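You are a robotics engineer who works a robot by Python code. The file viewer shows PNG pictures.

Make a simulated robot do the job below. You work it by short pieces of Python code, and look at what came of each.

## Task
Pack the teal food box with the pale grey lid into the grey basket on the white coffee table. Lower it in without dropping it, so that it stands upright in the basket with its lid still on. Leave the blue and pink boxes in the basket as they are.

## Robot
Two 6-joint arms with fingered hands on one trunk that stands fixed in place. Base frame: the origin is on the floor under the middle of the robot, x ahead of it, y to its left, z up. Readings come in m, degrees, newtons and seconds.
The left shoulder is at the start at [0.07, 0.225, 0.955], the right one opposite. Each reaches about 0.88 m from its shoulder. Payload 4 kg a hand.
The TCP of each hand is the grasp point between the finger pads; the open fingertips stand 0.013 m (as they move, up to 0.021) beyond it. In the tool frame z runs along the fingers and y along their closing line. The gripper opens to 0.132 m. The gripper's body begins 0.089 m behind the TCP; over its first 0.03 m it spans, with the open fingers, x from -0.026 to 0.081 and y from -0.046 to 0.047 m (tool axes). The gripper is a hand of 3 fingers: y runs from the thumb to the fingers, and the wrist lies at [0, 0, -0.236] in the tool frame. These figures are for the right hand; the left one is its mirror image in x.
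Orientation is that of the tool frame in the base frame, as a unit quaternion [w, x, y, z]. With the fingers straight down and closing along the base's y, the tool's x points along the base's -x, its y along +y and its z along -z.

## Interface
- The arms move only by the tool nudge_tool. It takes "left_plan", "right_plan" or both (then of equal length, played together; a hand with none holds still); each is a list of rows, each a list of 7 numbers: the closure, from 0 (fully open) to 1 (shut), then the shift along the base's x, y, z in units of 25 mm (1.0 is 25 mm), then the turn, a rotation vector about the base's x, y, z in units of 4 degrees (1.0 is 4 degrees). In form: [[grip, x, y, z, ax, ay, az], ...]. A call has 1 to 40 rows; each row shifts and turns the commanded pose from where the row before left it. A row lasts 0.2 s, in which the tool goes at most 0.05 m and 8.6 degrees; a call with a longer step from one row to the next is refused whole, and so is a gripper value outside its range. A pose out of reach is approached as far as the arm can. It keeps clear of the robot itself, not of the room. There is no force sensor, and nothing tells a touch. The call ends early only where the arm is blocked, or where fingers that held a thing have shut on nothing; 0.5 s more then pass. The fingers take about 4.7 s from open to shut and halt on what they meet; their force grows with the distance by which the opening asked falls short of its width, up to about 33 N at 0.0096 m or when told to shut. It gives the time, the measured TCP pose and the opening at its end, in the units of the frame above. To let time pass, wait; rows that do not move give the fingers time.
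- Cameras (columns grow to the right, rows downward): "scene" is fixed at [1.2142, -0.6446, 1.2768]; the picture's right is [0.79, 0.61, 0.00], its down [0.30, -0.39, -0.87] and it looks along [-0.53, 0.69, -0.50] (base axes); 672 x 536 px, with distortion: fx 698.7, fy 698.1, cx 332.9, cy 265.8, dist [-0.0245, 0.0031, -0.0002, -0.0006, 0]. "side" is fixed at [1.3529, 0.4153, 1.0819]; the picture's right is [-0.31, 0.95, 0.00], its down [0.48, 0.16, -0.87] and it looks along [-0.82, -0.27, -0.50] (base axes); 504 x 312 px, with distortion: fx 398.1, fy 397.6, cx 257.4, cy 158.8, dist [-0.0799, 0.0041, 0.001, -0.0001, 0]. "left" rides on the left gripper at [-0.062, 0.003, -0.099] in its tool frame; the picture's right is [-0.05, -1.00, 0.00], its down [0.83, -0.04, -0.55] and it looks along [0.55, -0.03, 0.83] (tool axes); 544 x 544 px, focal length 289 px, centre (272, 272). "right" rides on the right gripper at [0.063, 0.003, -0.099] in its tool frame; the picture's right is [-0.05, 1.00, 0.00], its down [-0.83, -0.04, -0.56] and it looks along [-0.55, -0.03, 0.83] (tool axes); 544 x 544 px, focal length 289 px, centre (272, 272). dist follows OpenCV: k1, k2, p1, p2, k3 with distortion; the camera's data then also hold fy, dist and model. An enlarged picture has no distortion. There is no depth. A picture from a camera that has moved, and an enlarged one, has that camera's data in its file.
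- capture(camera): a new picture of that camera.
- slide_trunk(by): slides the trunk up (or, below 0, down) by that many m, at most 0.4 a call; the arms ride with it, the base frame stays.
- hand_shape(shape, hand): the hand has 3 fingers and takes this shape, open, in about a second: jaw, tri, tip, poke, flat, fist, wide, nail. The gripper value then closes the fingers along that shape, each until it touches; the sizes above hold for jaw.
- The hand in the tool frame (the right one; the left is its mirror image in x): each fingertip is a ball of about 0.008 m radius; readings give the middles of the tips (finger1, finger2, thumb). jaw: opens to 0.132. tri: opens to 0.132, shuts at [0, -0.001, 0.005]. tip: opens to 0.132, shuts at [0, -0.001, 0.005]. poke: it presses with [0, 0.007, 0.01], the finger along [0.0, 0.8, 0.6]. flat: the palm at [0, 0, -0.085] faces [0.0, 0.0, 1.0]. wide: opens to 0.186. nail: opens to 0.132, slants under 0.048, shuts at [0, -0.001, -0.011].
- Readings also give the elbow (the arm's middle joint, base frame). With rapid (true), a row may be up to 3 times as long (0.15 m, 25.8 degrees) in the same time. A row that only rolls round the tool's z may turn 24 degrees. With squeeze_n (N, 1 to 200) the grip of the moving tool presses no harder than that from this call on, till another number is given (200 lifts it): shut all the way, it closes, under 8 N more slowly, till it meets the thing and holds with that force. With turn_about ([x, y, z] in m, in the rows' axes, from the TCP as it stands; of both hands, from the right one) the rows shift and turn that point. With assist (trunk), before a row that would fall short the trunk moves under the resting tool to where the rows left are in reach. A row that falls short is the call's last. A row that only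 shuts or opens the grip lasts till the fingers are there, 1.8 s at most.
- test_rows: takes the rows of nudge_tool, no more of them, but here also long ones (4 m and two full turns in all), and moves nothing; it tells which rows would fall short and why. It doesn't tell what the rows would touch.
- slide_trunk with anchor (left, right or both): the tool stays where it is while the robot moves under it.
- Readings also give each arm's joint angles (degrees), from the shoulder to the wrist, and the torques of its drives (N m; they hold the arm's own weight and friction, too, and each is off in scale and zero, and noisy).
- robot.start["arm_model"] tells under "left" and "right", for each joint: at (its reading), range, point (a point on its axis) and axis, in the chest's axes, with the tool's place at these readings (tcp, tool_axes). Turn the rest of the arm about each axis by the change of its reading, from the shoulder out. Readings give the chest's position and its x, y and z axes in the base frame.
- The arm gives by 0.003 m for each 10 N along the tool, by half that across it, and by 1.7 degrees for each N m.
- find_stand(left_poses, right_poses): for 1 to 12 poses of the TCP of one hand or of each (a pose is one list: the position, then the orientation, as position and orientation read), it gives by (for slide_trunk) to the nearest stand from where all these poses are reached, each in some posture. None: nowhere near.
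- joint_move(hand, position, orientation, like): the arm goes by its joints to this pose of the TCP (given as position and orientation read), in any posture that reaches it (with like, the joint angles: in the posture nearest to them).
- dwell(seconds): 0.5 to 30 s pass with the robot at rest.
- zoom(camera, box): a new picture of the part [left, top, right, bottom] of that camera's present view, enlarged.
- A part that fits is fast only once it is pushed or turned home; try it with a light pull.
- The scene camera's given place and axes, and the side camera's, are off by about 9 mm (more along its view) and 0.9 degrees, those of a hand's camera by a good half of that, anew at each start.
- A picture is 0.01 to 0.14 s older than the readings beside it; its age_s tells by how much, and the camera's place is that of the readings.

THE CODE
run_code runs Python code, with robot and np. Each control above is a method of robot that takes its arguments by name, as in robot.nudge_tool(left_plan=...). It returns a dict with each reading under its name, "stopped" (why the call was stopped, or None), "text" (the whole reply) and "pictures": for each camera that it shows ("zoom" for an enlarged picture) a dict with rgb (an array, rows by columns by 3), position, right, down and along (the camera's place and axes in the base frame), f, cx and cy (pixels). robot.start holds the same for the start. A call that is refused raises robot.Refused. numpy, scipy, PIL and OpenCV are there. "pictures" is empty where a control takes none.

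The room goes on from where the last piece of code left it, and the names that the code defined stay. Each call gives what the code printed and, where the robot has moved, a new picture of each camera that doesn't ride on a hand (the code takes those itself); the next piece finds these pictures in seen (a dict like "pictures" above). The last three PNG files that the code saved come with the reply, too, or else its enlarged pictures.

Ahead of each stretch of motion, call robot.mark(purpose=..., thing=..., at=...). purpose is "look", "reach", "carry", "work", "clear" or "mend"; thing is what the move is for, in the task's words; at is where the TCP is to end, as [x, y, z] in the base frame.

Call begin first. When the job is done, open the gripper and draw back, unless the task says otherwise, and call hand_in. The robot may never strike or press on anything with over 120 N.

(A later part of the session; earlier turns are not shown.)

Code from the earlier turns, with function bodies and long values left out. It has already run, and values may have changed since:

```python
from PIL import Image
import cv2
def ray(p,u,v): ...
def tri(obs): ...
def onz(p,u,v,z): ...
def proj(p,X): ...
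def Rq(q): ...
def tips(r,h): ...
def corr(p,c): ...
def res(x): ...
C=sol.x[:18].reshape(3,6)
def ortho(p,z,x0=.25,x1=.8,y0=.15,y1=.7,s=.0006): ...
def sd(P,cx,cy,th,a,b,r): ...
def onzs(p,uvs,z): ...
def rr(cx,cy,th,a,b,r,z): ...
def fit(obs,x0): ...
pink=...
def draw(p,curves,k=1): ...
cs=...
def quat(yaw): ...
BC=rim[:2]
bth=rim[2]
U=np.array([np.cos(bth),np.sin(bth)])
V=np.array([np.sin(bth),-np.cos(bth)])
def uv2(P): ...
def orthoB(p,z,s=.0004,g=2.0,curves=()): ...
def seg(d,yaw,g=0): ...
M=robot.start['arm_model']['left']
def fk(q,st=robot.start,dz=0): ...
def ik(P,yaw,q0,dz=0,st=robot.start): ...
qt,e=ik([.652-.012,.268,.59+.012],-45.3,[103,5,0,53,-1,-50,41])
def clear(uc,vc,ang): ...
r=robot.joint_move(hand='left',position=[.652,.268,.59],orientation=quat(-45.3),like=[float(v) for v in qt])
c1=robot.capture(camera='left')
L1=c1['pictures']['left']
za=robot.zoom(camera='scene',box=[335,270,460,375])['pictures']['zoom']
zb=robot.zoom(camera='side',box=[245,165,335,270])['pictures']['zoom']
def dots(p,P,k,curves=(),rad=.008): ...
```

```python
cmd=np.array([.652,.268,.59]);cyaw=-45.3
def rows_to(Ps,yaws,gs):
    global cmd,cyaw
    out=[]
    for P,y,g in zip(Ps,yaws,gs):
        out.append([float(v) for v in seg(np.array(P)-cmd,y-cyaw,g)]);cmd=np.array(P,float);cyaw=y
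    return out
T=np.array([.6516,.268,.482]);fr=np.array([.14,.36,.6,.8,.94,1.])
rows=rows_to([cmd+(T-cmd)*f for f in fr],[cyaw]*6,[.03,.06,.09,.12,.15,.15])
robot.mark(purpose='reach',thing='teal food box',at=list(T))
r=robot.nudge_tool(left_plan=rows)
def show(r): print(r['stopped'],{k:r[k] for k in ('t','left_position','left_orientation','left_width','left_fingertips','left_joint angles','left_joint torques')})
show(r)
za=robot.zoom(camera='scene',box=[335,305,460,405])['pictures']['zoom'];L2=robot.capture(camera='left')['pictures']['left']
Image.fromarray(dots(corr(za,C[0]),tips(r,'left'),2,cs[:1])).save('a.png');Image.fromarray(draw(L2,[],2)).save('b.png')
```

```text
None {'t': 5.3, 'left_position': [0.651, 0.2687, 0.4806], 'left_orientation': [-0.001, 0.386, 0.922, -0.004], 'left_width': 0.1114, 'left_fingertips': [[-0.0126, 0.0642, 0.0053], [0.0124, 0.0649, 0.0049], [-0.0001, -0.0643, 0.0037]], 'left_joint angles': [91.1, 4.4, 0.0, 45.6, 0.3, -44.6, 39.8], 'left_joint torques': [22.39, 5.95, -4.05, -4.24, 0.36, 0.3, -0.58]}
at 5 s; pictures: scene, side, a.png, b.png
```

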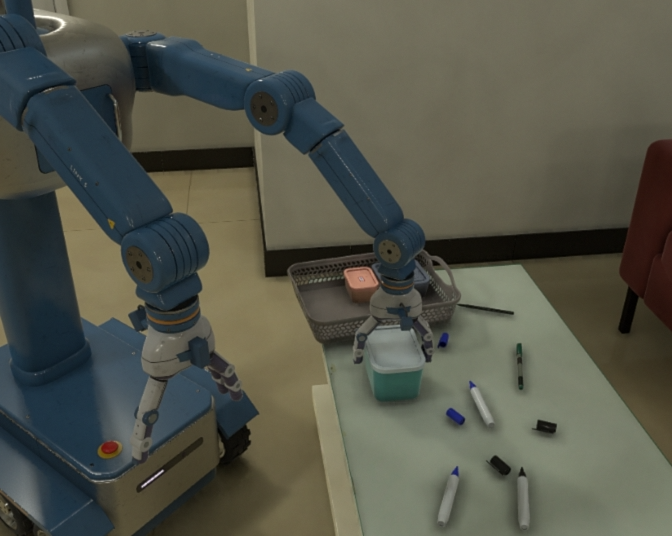

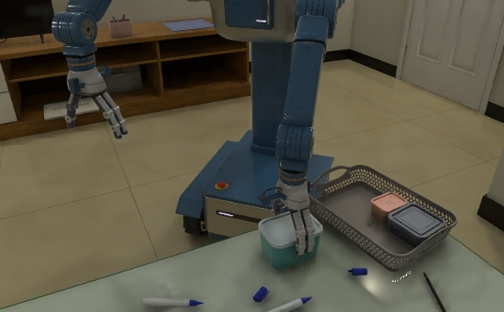

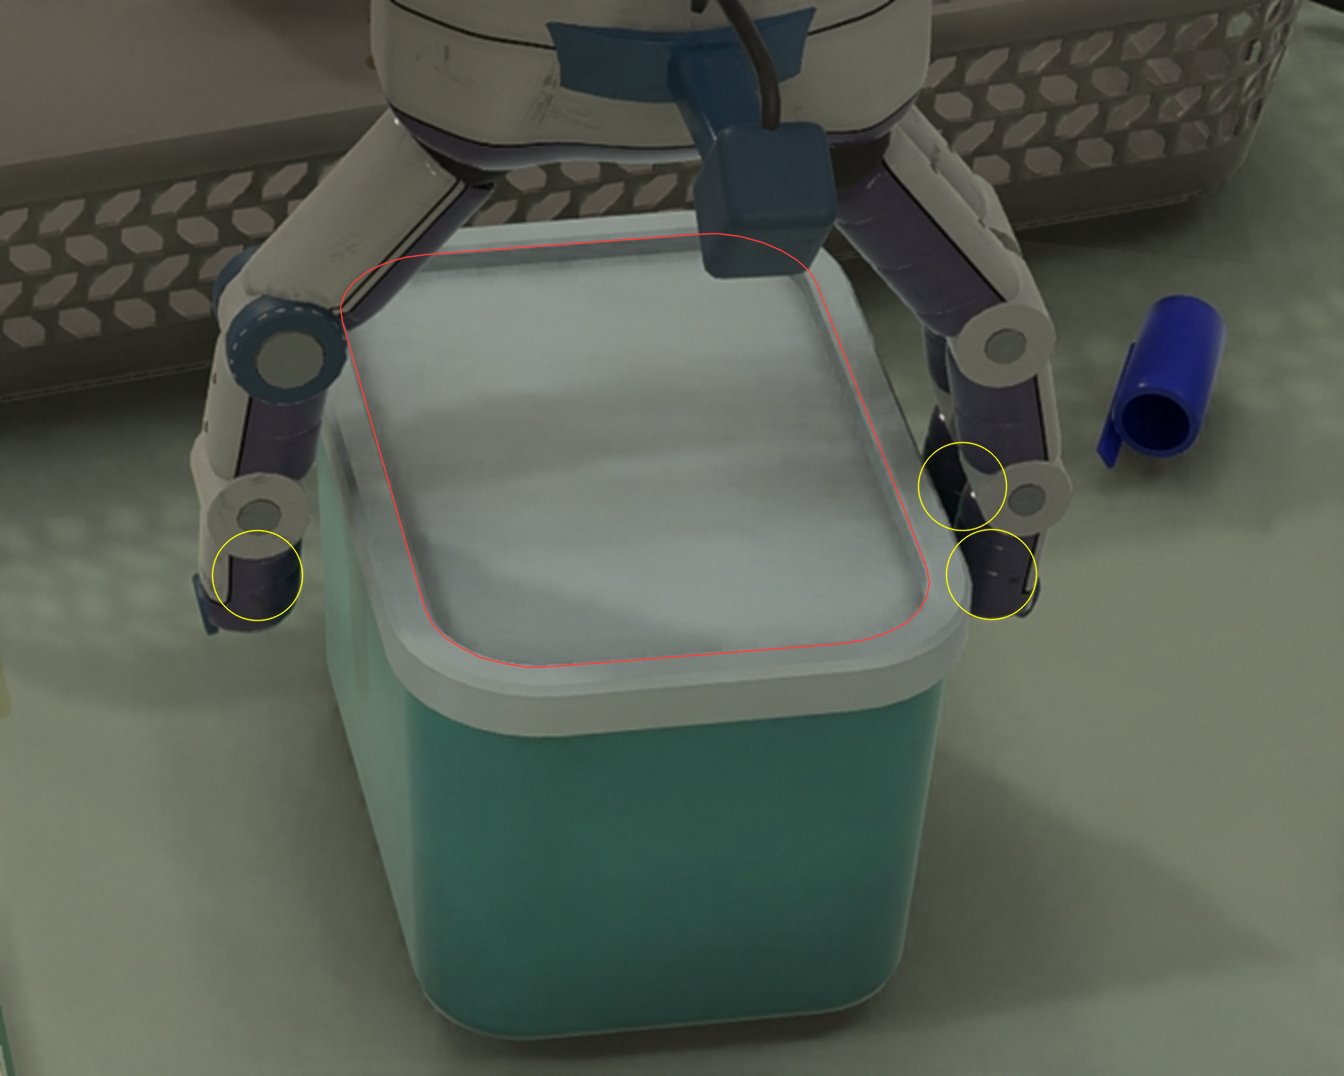

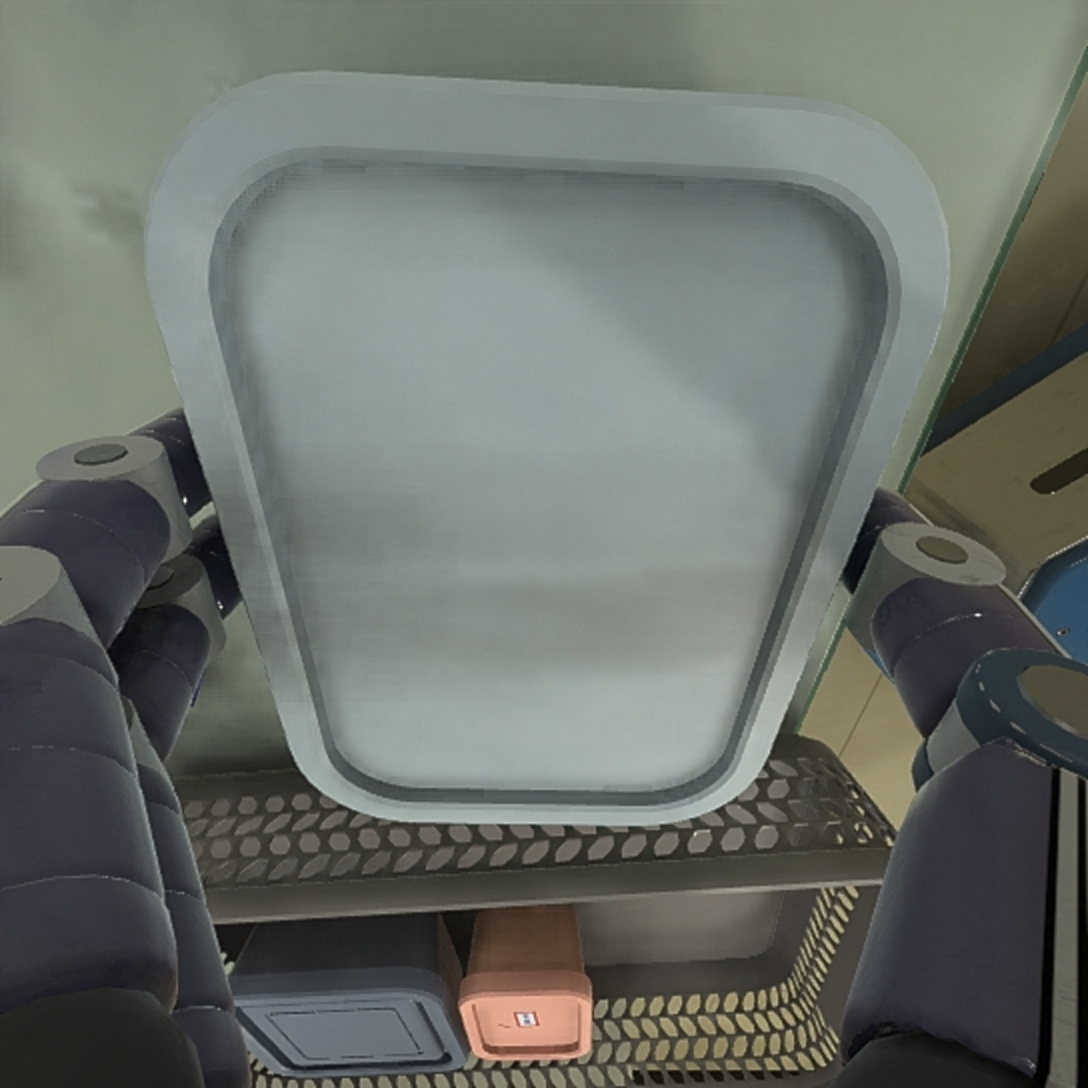

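```python
T=np.array([.6516,.268,.478])
robot.mark(purpose='reach',thing='teal food box',at=list(T))
r=robot.nudge_tool(left_plan=rows_to([T,T],[cyaw]*2,[.18,1.]),squeeze_n=18)
show(r);rg=r
za=robot.zoom(camera='scene',box=[335,305,460,405])['pictures']['zoom'];L3=robot.capture(camera='left')['pictures']['left']
zb=robot.zoom(camera='side',box=[245,195,335,280])['pictures']['zoom']
Image.fromarray(draw(corr(za,C[0]),cs[:1],2)).save('a.png');Image.fromarray(draw(L3,[],2)).save('b.png');Image.fromarray(draw(corr(zb,C[1]),cs[:1],2)).save('c.png')
```

```text
None {'t': 8.2, 'left_position': [0.6512, 0.2685, 0.4774], 'left_orientation': [-0.001, 0.387, 0.922, -0.003], 'left_width': 0.0891, 'left_fingertips': [[-0.012, 0.0535, 0.0053], [0.0123, 0.0526, 0.0055], [-0.0003, -0.0522, 0.0037]], 'left_joint angles': [90.6, 4.4, 0.0, 45.0, 0.4, -44.7, 39.8], 'left_joint torques': [22.35, 5.21, -2.89, -3.91, 0.4, 0.11, -0.67]}
at 8 s; pictures: scene, side, a.png, b.png, c.png
```

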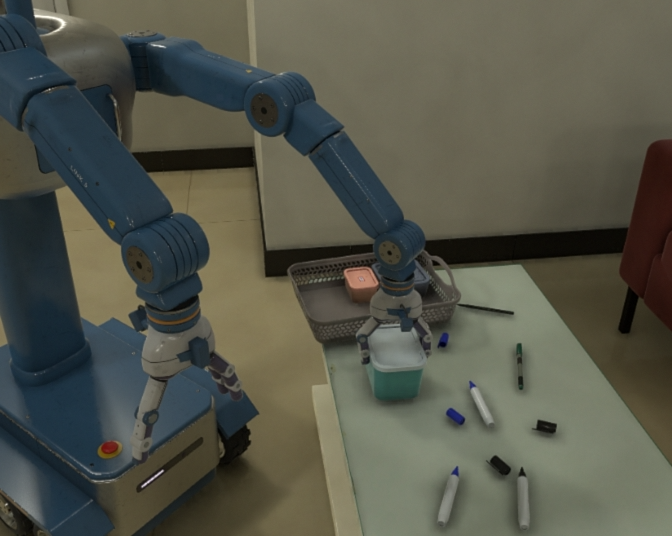

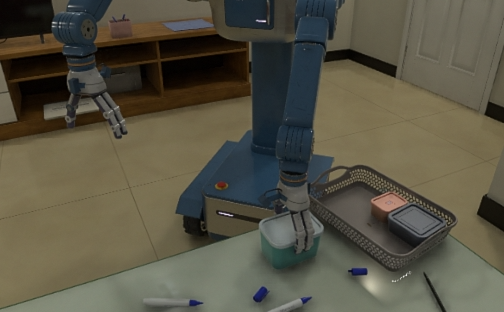

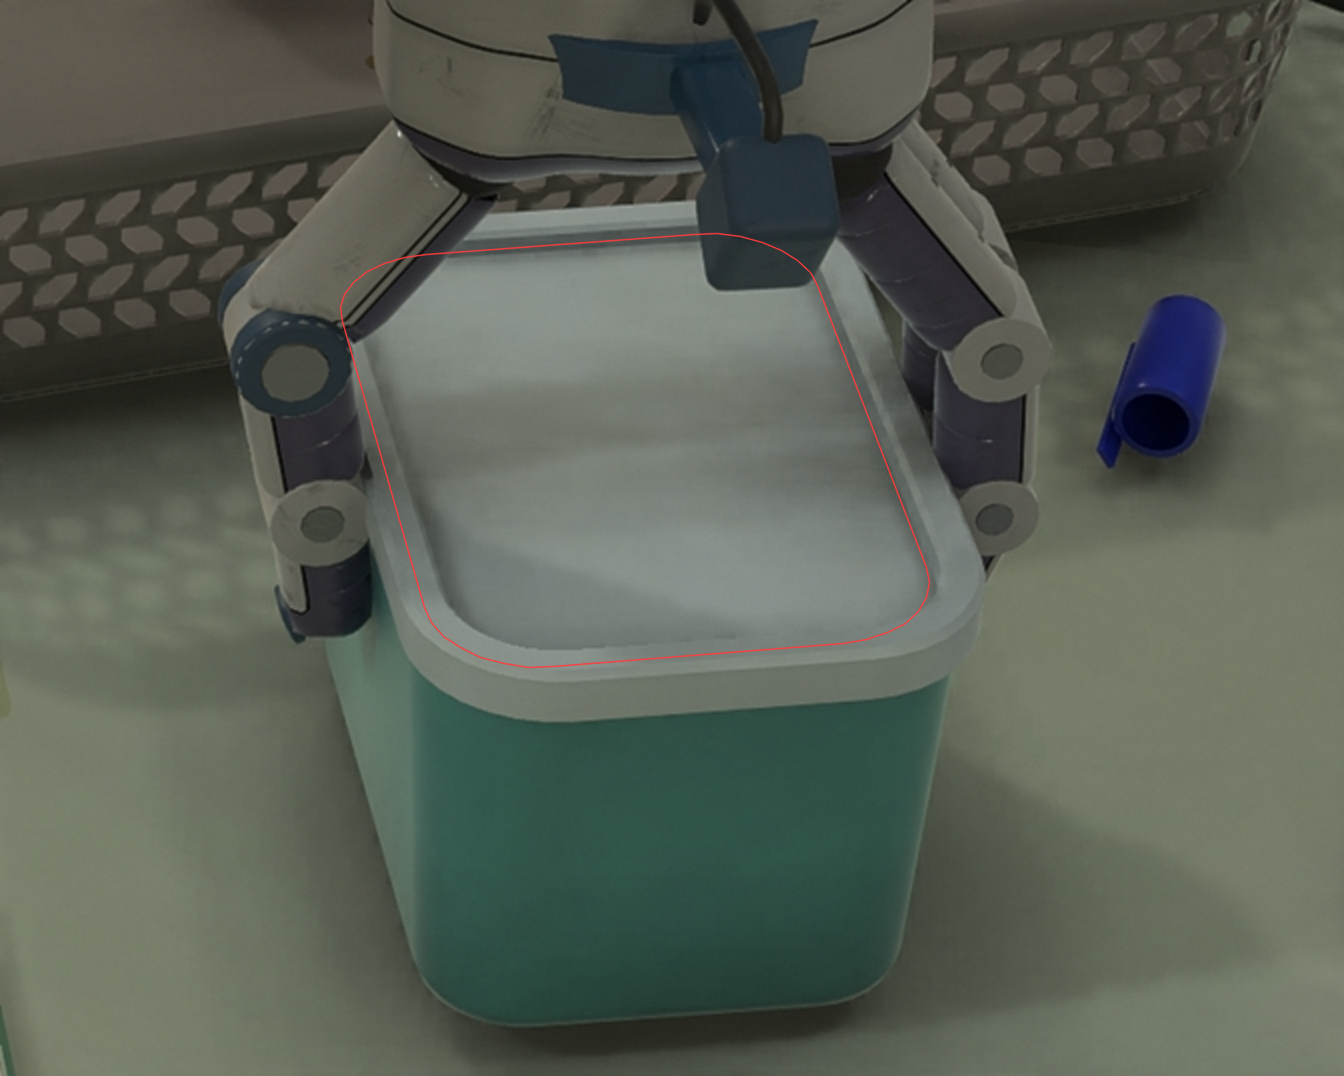

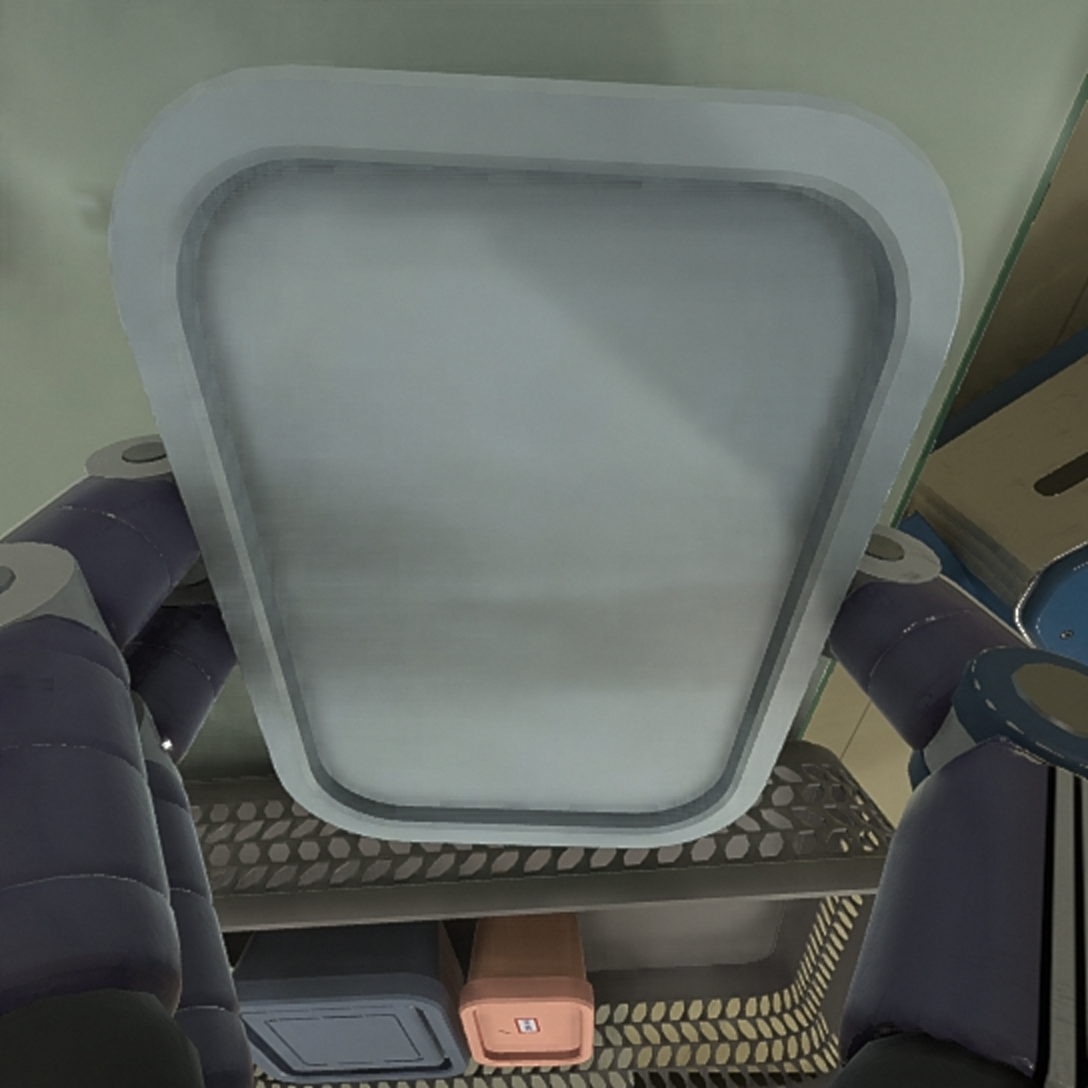

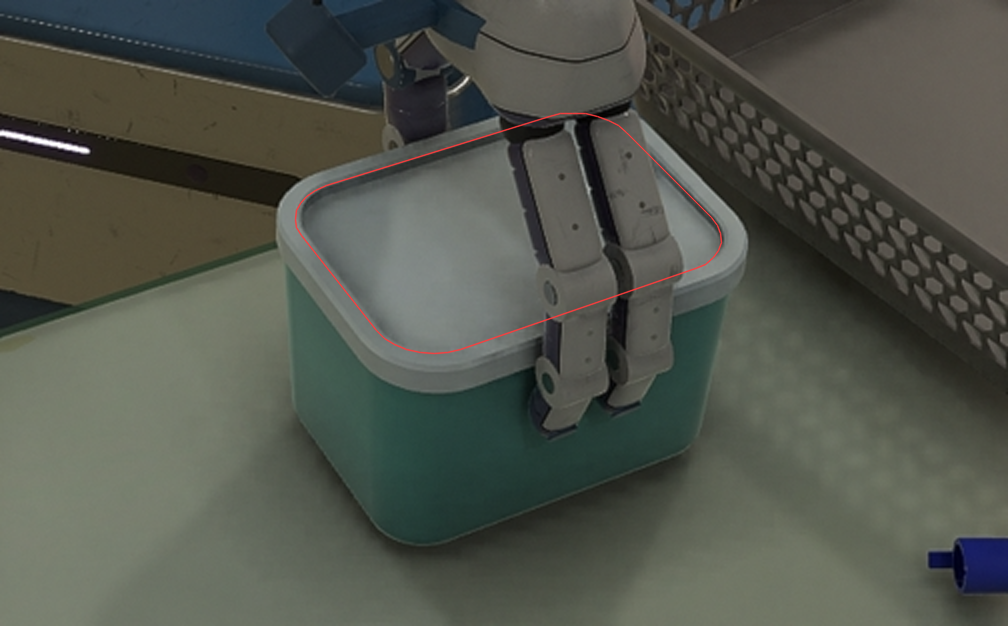

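```python
print(clear(-.072,.035,-7))
G=BC-.072*U+.035*V;gy=np.degrees(bth)-7-180;print(G,gy,'inside table edge by',(G.sum()-.752)/2**.5)
ss=lambda t:(lambda s:s*s*(3-2*s))(np.clip(t,0,1))
n=20;k=np.arange(1,n+1);P0=cmd.copy();y0=cyaw
h=ss((k-4)/16);hy=ss((k-3)/17)
zz=P0[2]+.102*ss(k/8)-.022*ss((k-16)/4)
Ps=np.c_[P0[:2]+h[:,None]*(G-P0[:2]),zz]
rows=rows_to(Ps,y0+hy*(gy-y0),[1.]*n)
print(np.abs(np.array(rows)).max(0))
t=robot.test_rows(left_plan=rows)['text'];print(t)
if 'would fall short' not in t:
    robot.mark(purpose='carry',thing='teal food box',at=[float(G[0]),float(G[1]),.478])
    r=robot.nudge_tool(left_plan=rows);show(r)
    za=robot.zoom(camera='scene',box=[275,205,425,345])['pictures']['zoom'];L4=robot.capture(camera='left')['pictures']['left']
    zb=robot.zoom(camera='side',box=[300,130,420,245])['pictures']['zoom']
    Image.fromarray(draw(corr(za,C[0]),[],2)).save('a.png');Image.fromarray(draw(L4,cs[4:],2)).save('b.png');Image.fromarray(draw(corr(zb,C[1]),[],3)).save('c.png')
else: cmd=P0;cyaw=y0
```

```text
[0.012  0.0234 0.0092 0.0135]
[0.45888035 0.37673846] -133.53599312644386 inside table edge by 0.059127424360256926
[1.         0.71893465 0.40564543 0.7490625  0.         0.
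 1.94413724]
every row is in reach
left fingertips at the last pose, as now bent (base frame): [[0.489, 0.332, 0.553], [0.505, 0.35, 0.553], [0.421, 0.413, 0.554]]
None {'t': 12.5, 'left_position': [0.4576, 0.3759, 0.5569], 'left_orientation': [0.001, 0.918, 0.396, -0.005], 'left_width': 0.0891, 'left_fingertips': [[-0.012, 0.0535, 0.0053], [0.0123, 0.0526, 0.0055], [-0.0003, -0.0522, 0.0037]], 'left_joint angles': [125.9, 35.5, 0.0, 106.1, -55.3, -23.8, -20.8], 'left_joint torques': [16.71, -2.02, -2.92, -2.17, 0.34, 0.32, -0.61]}
at 13 s; pictures: scene, side, a.png, b.png, c.png
```

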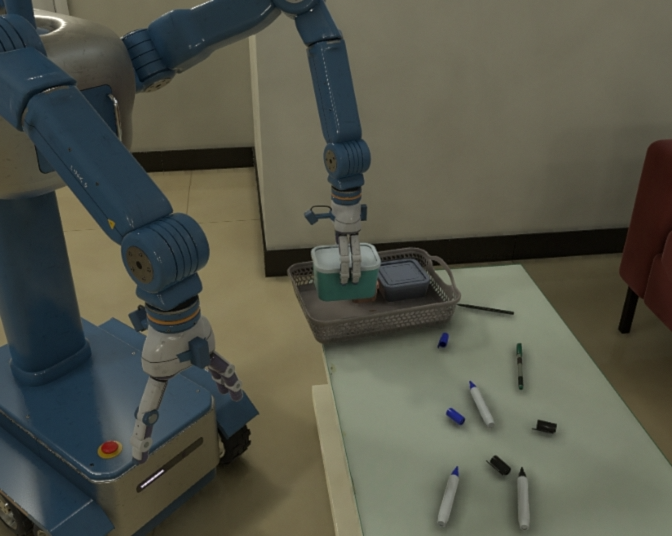

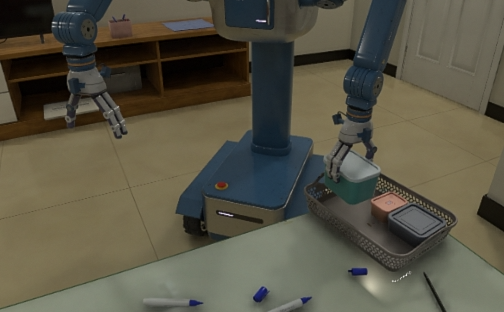

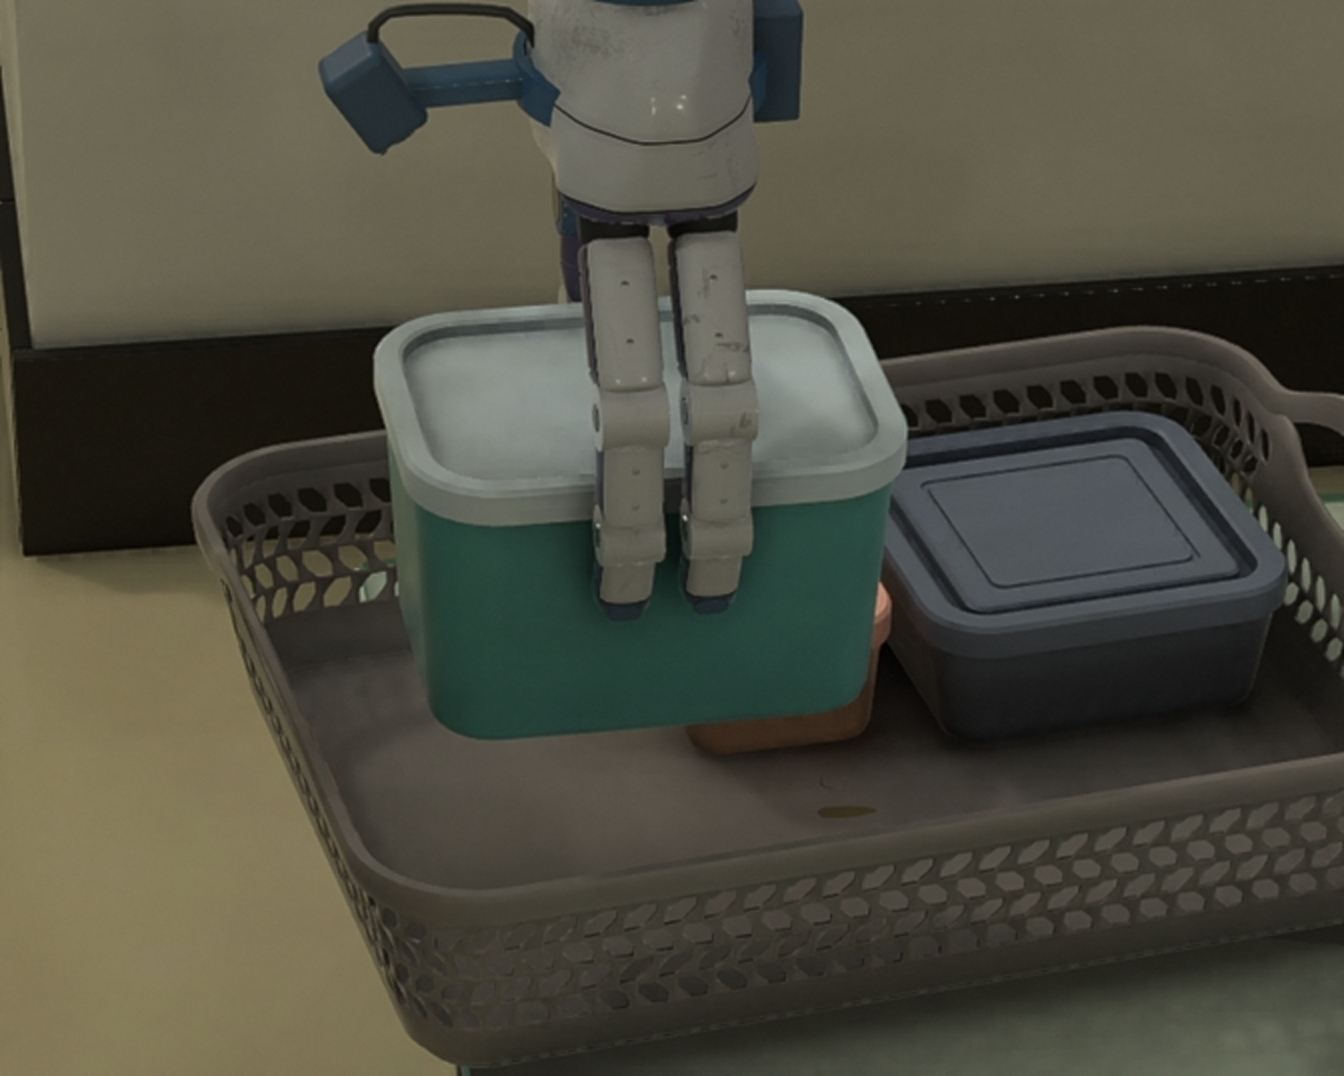

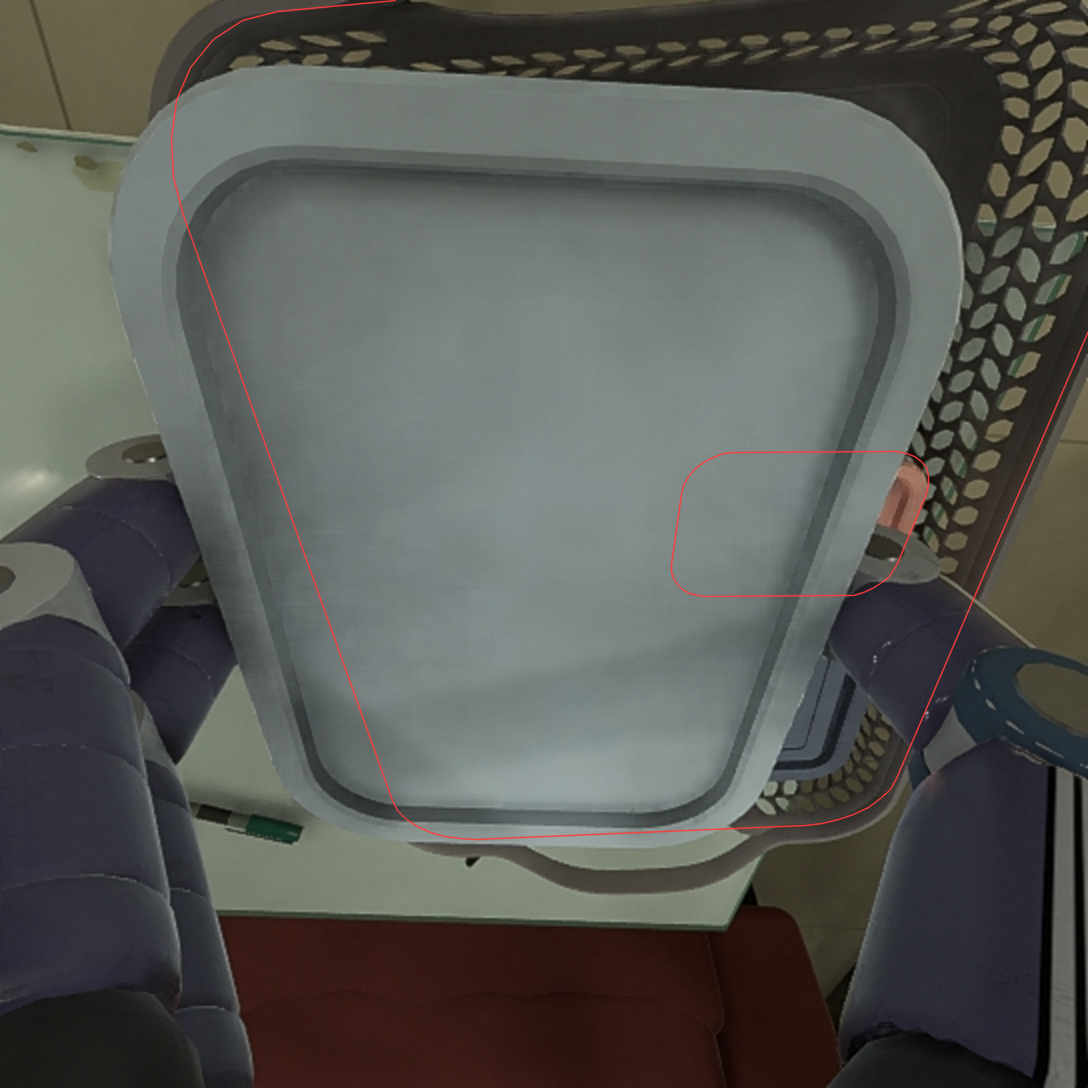

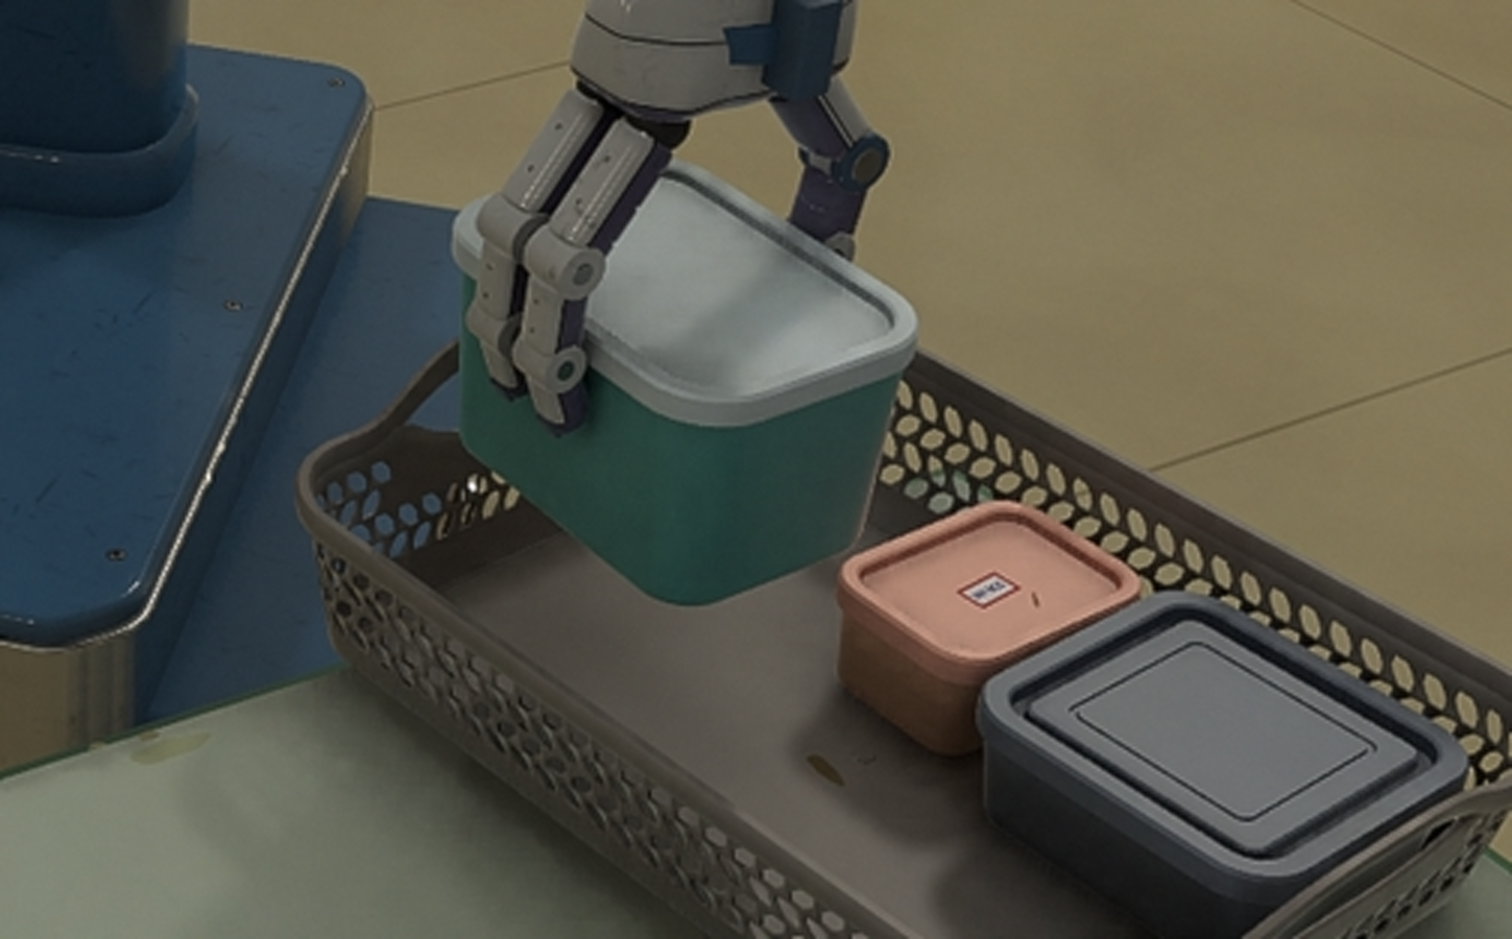

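```python
l2=fit([(corr(za,C[0]),np.array([(401,360),(415,337),(450,325),(520,318),(570,314),(780,304),(820,315),(850,360),(879,425),(865,448),(820,460),(770,464),(560,478),(490,480),(445,465),(418,415)])/2),
(corr(zb,C[1]),np.array([(690,173),(760,222),(860,287),(895,322),(885,342),(820,369),(750,393),(700,396),(660,378),(610,341)])/3)],[*G,np.radians(46.5),.06,.043,.018,.582])
q=uv2(l2[:2])[0];a=np.degrees(l2[2]-bth);cc=clear(*q,a);print(q,a,cc)
assert cc.min()>.006
T=np.r_[G+[.0007,0],.478]
fr=[.12,.32,.54,.72,.85,.93,.975,1.]
robot.mark(purpose='carry',thing='teal food box',at=[float(v) for v in T])
r=robot.nudge_tool(left_plan=rows_to([cmd+(T-cmd)*f for f in fr],[cyaw]*8,[1.]*8));show(r)
za=robot.zoom(camera='scene',box=[275,230,425,350])['pictures']['zoom'];L5=robot.capture(camera='left')['pictures']['left']
zb=robot.zoom(camera='side',box=[300,160,420,250])['pictures']['zoom']
Image.fromarray(draw(corr(za,C[0]),cs[4:],2)).save('a.png');Image.fromarray(draw(L5,[],2)).save('b.png');Image.fromarray(draw(corr(zb,C[1]),cs[4:],3)).save('c.png')
```

```text
[0.4602 0.3769 0.7625 0.0613 0.0442 0.0195 0.5813] 43.7 rms 0.0019
[-0.0710981   0.03601162] -9.777772560819036 [0.0119 0.0233 0.0119 0.0123]
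None {'t': 14.4, 'left_position': [0.4594, 0.3766, 0.4795], 'left_orientation': [0.003, 0.918, 0.396, -0.005], 'left_width': 0.089, 'left_fingertips': [[-0.012, 0.0535, 0.0053], [0.0123, 0.0526, 0.0055], [-0.0003, -0.0522, 0.0037]], 'left_joint angles': [110.6, 29.6, 0.0, 97.2, -41.6, -13.9, -30.8], 'left_joint torques': [16.68, 2.34, -3.04, -2.04, 0.33, 0.58, -0.63]}
at 14 s; pictures: scene, side, a.png, b.png, c.png
```

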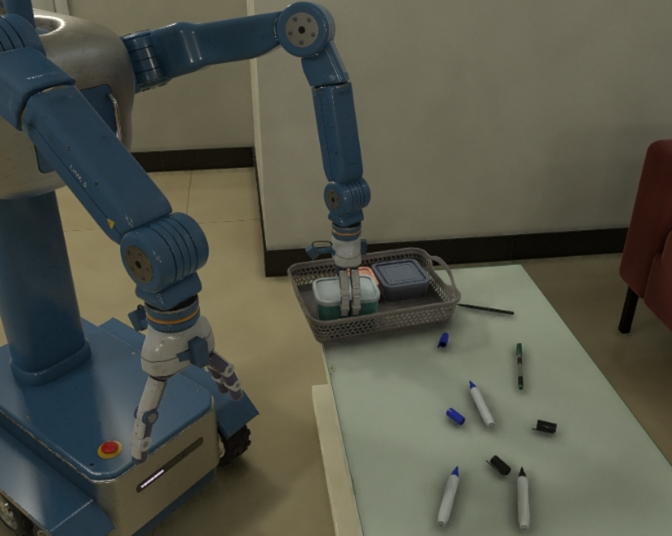

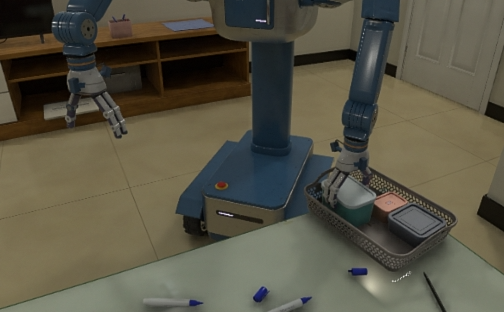

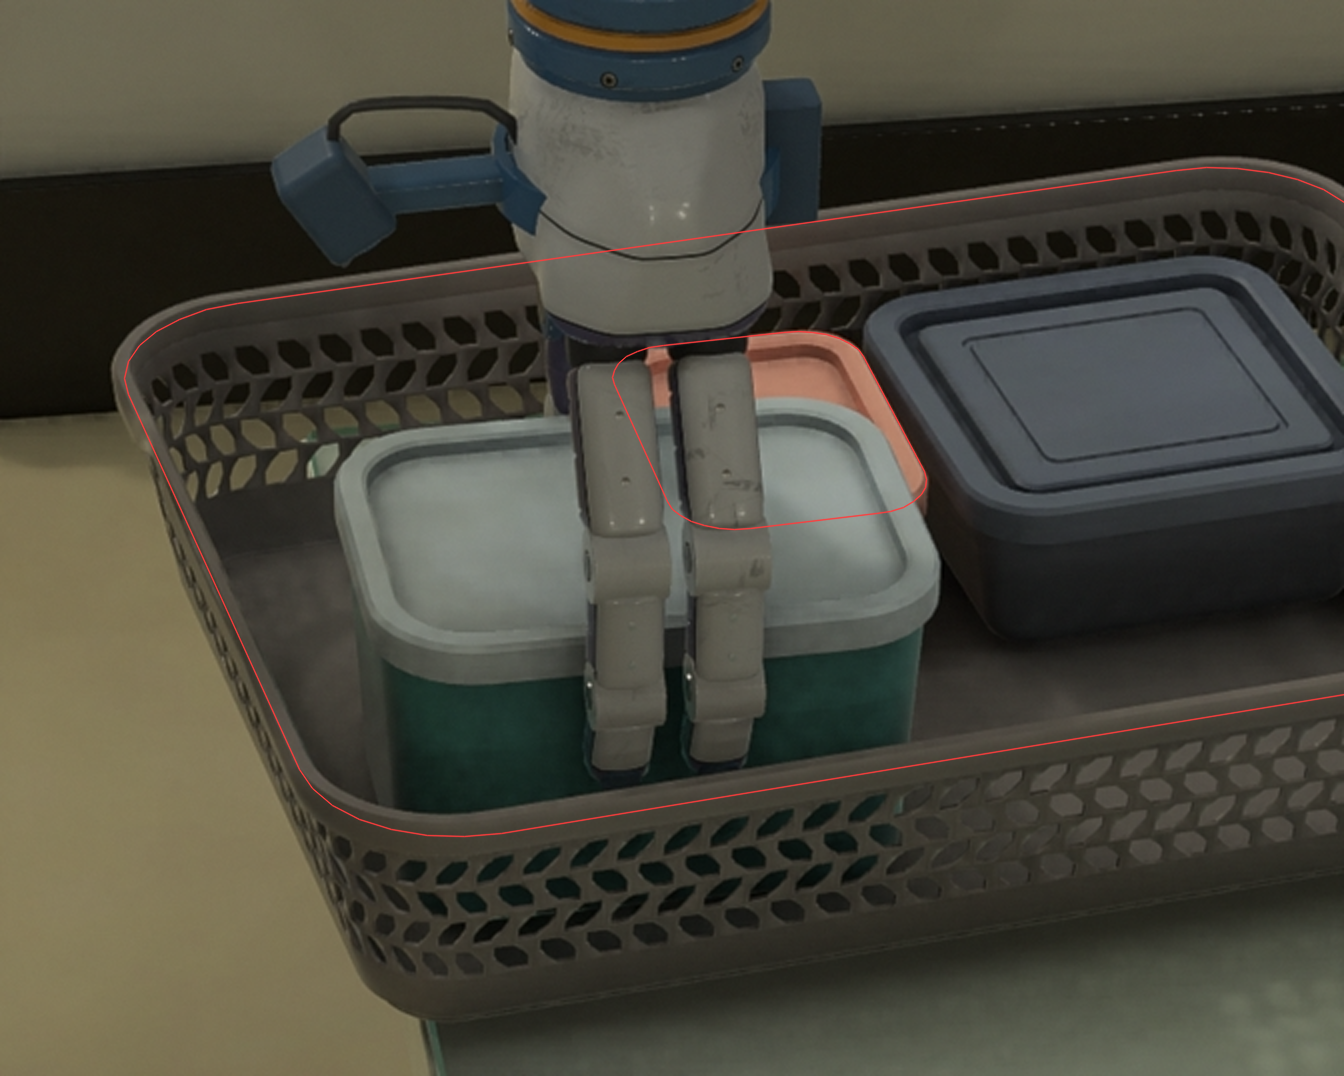

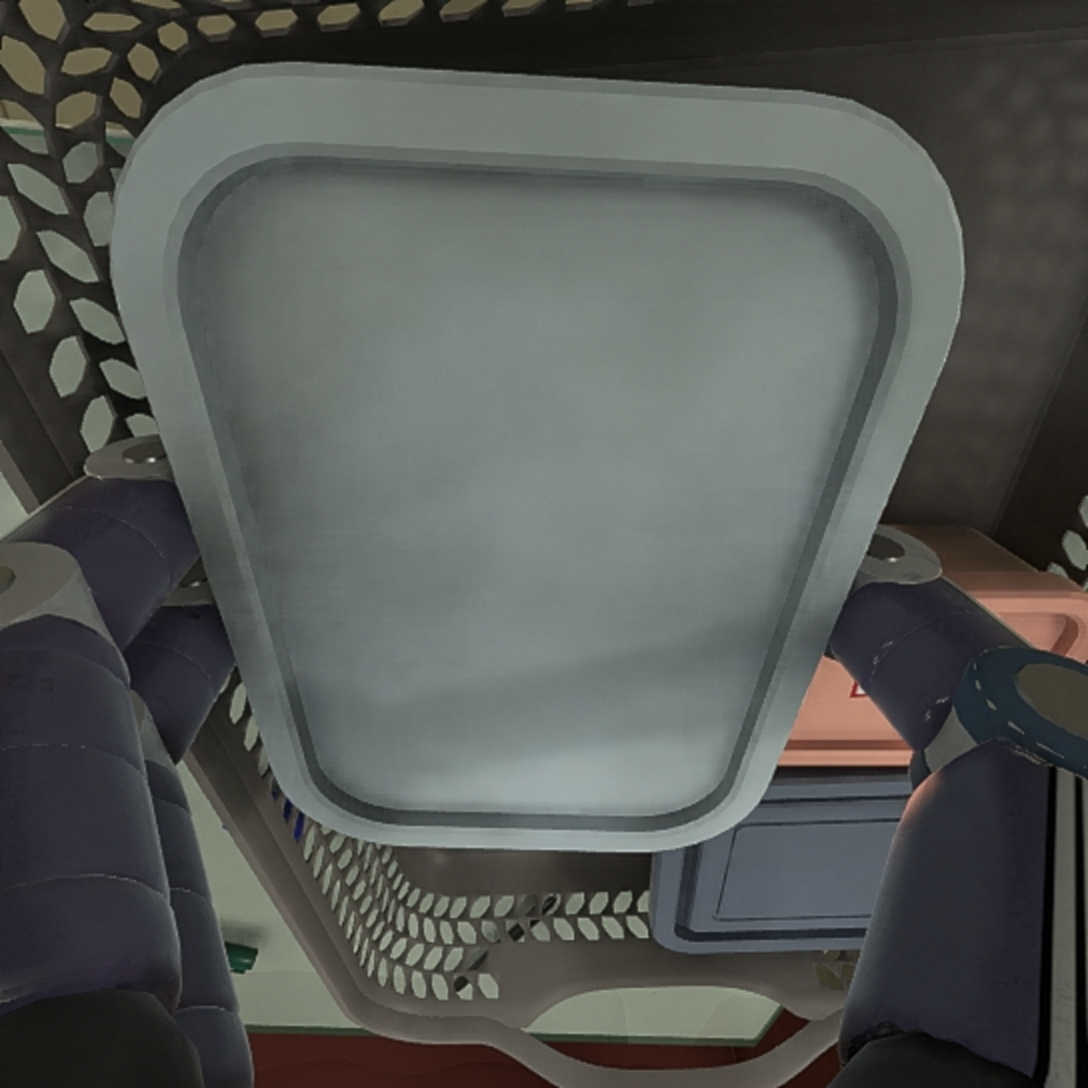

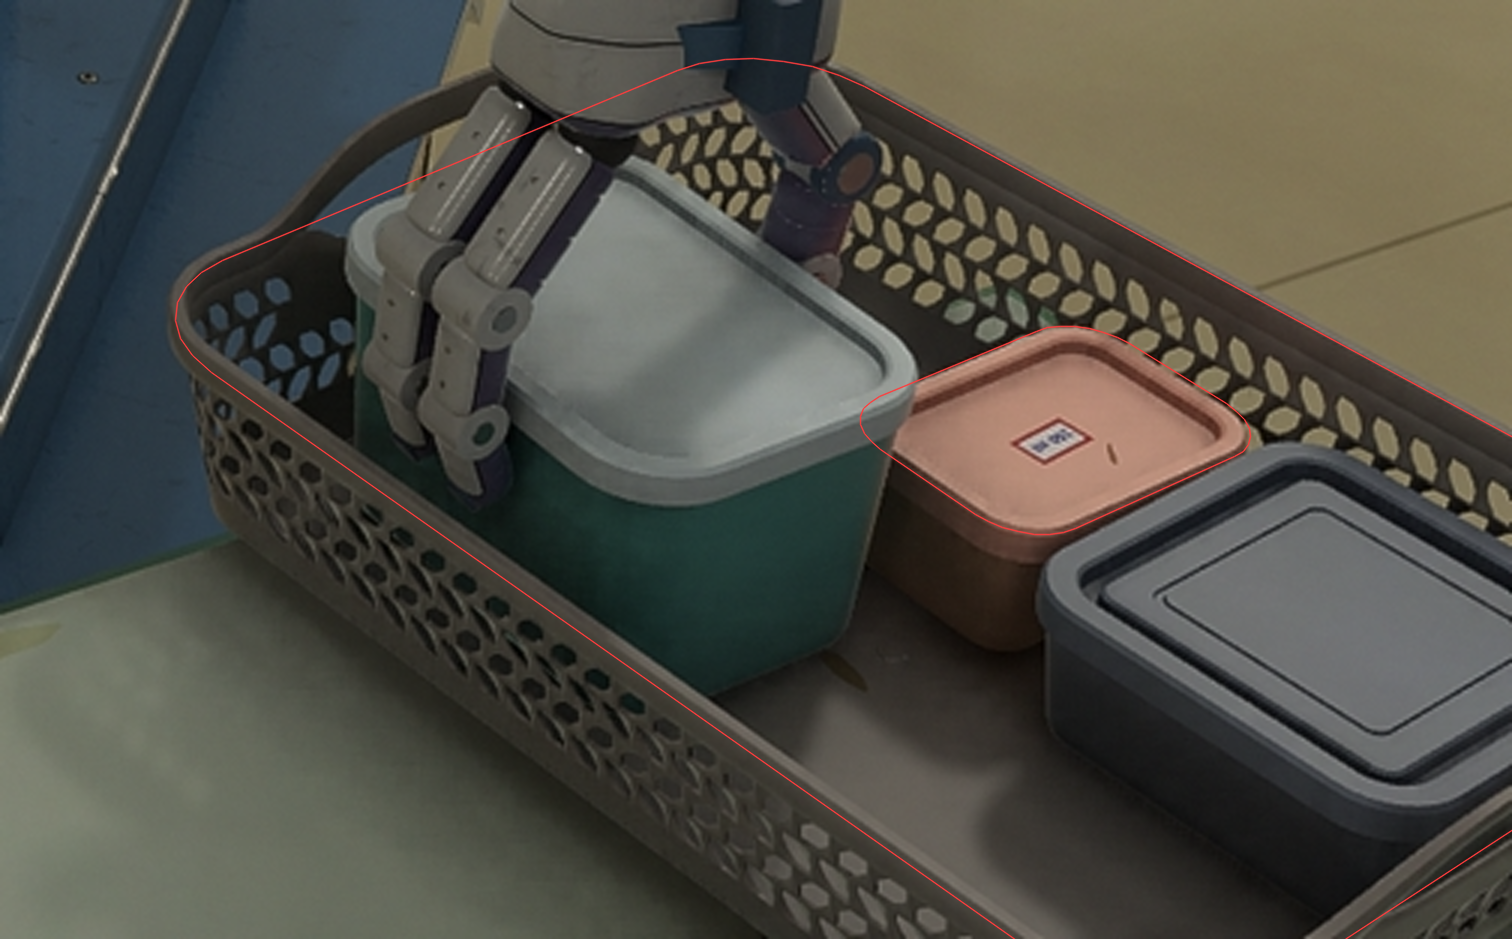

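```python
T=cmd+[0,0,.13]
robot.mark(purpose='clear',thing='teal food box',at=[float(v) for v in T])
r=robot.nudge_tool(left_plan=rows_to([cmd.copy()],[cyaw],[.14]));show(r)
if r['left_width']>.109:
    fr=[.06,.18,.36,.58,.8,.94,1.]
    r=robot.nudge_tool(left_plan=rows_to([cmd+(T-cmd)*f for f in fr],[cyaw]*7,[.14,.14,.14,.1,.06,.02,0.]));show(r)
za=robot.zoom(camera='scene',box=[275,225,475,365])['pictures']['zoom'];L6=robot.capture(camera='left')['pictures']['left']
zb=robot.zoom(camera='side',box=[295,155,465,280])['pictures']['zoom']
Image.fromarray(draw(corr(za,C[0]),cs[4:],2)).save('a.png');Image.fromarray(draw(L6,[],2)).save('b.png');Image.fromarray(draw(corr(zb,C[1]),[],2)).save('c.png')
```

```text
None {'t': 15.7, 'left_position': [0.4582, 0.3774, 0.4771], 'left_orientation': [0.002, 0.918, 0.397, -0.006], 'left_width': 0.1142, 'left_fingertips': [[-0.0126, 0.065, 0.0052], [0.0112, 0.0648, 0.0065], [-0.0001, -0.0663, 0.0034]], 'left_joint angles': [110.3, 29.4, 0.0, 97.0, -41.2, -14.0, -30.9], 'left_joint torques': [17.12, 1.65, -3.29, -1.95, 0.37, 0.12, -0.6]}
None {'t': 17.4, 'left_position': [0.4593, 0.3767, 0.6077], 'left_orientation': [0.0, 0.919, 0.395, -0.003], 'left_width': 0.132, 'left_fingertips': [[-0.0121, 0.0738, 0.0042], [0.0122, 0.0741, 0.0047], [0.0001, -0.0758, 0.0041]], 'left_joint angles': [135.6, 38.8, 0.0, 109.7, -57.6, -31.5, -19.8], 'left_joint torques': [14.9, -3.28, -2.08, -3.43, 0.54, 0.2, -0.71]}
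at 17 s; pictures: scene, side, a.png, b.png, c.png
```

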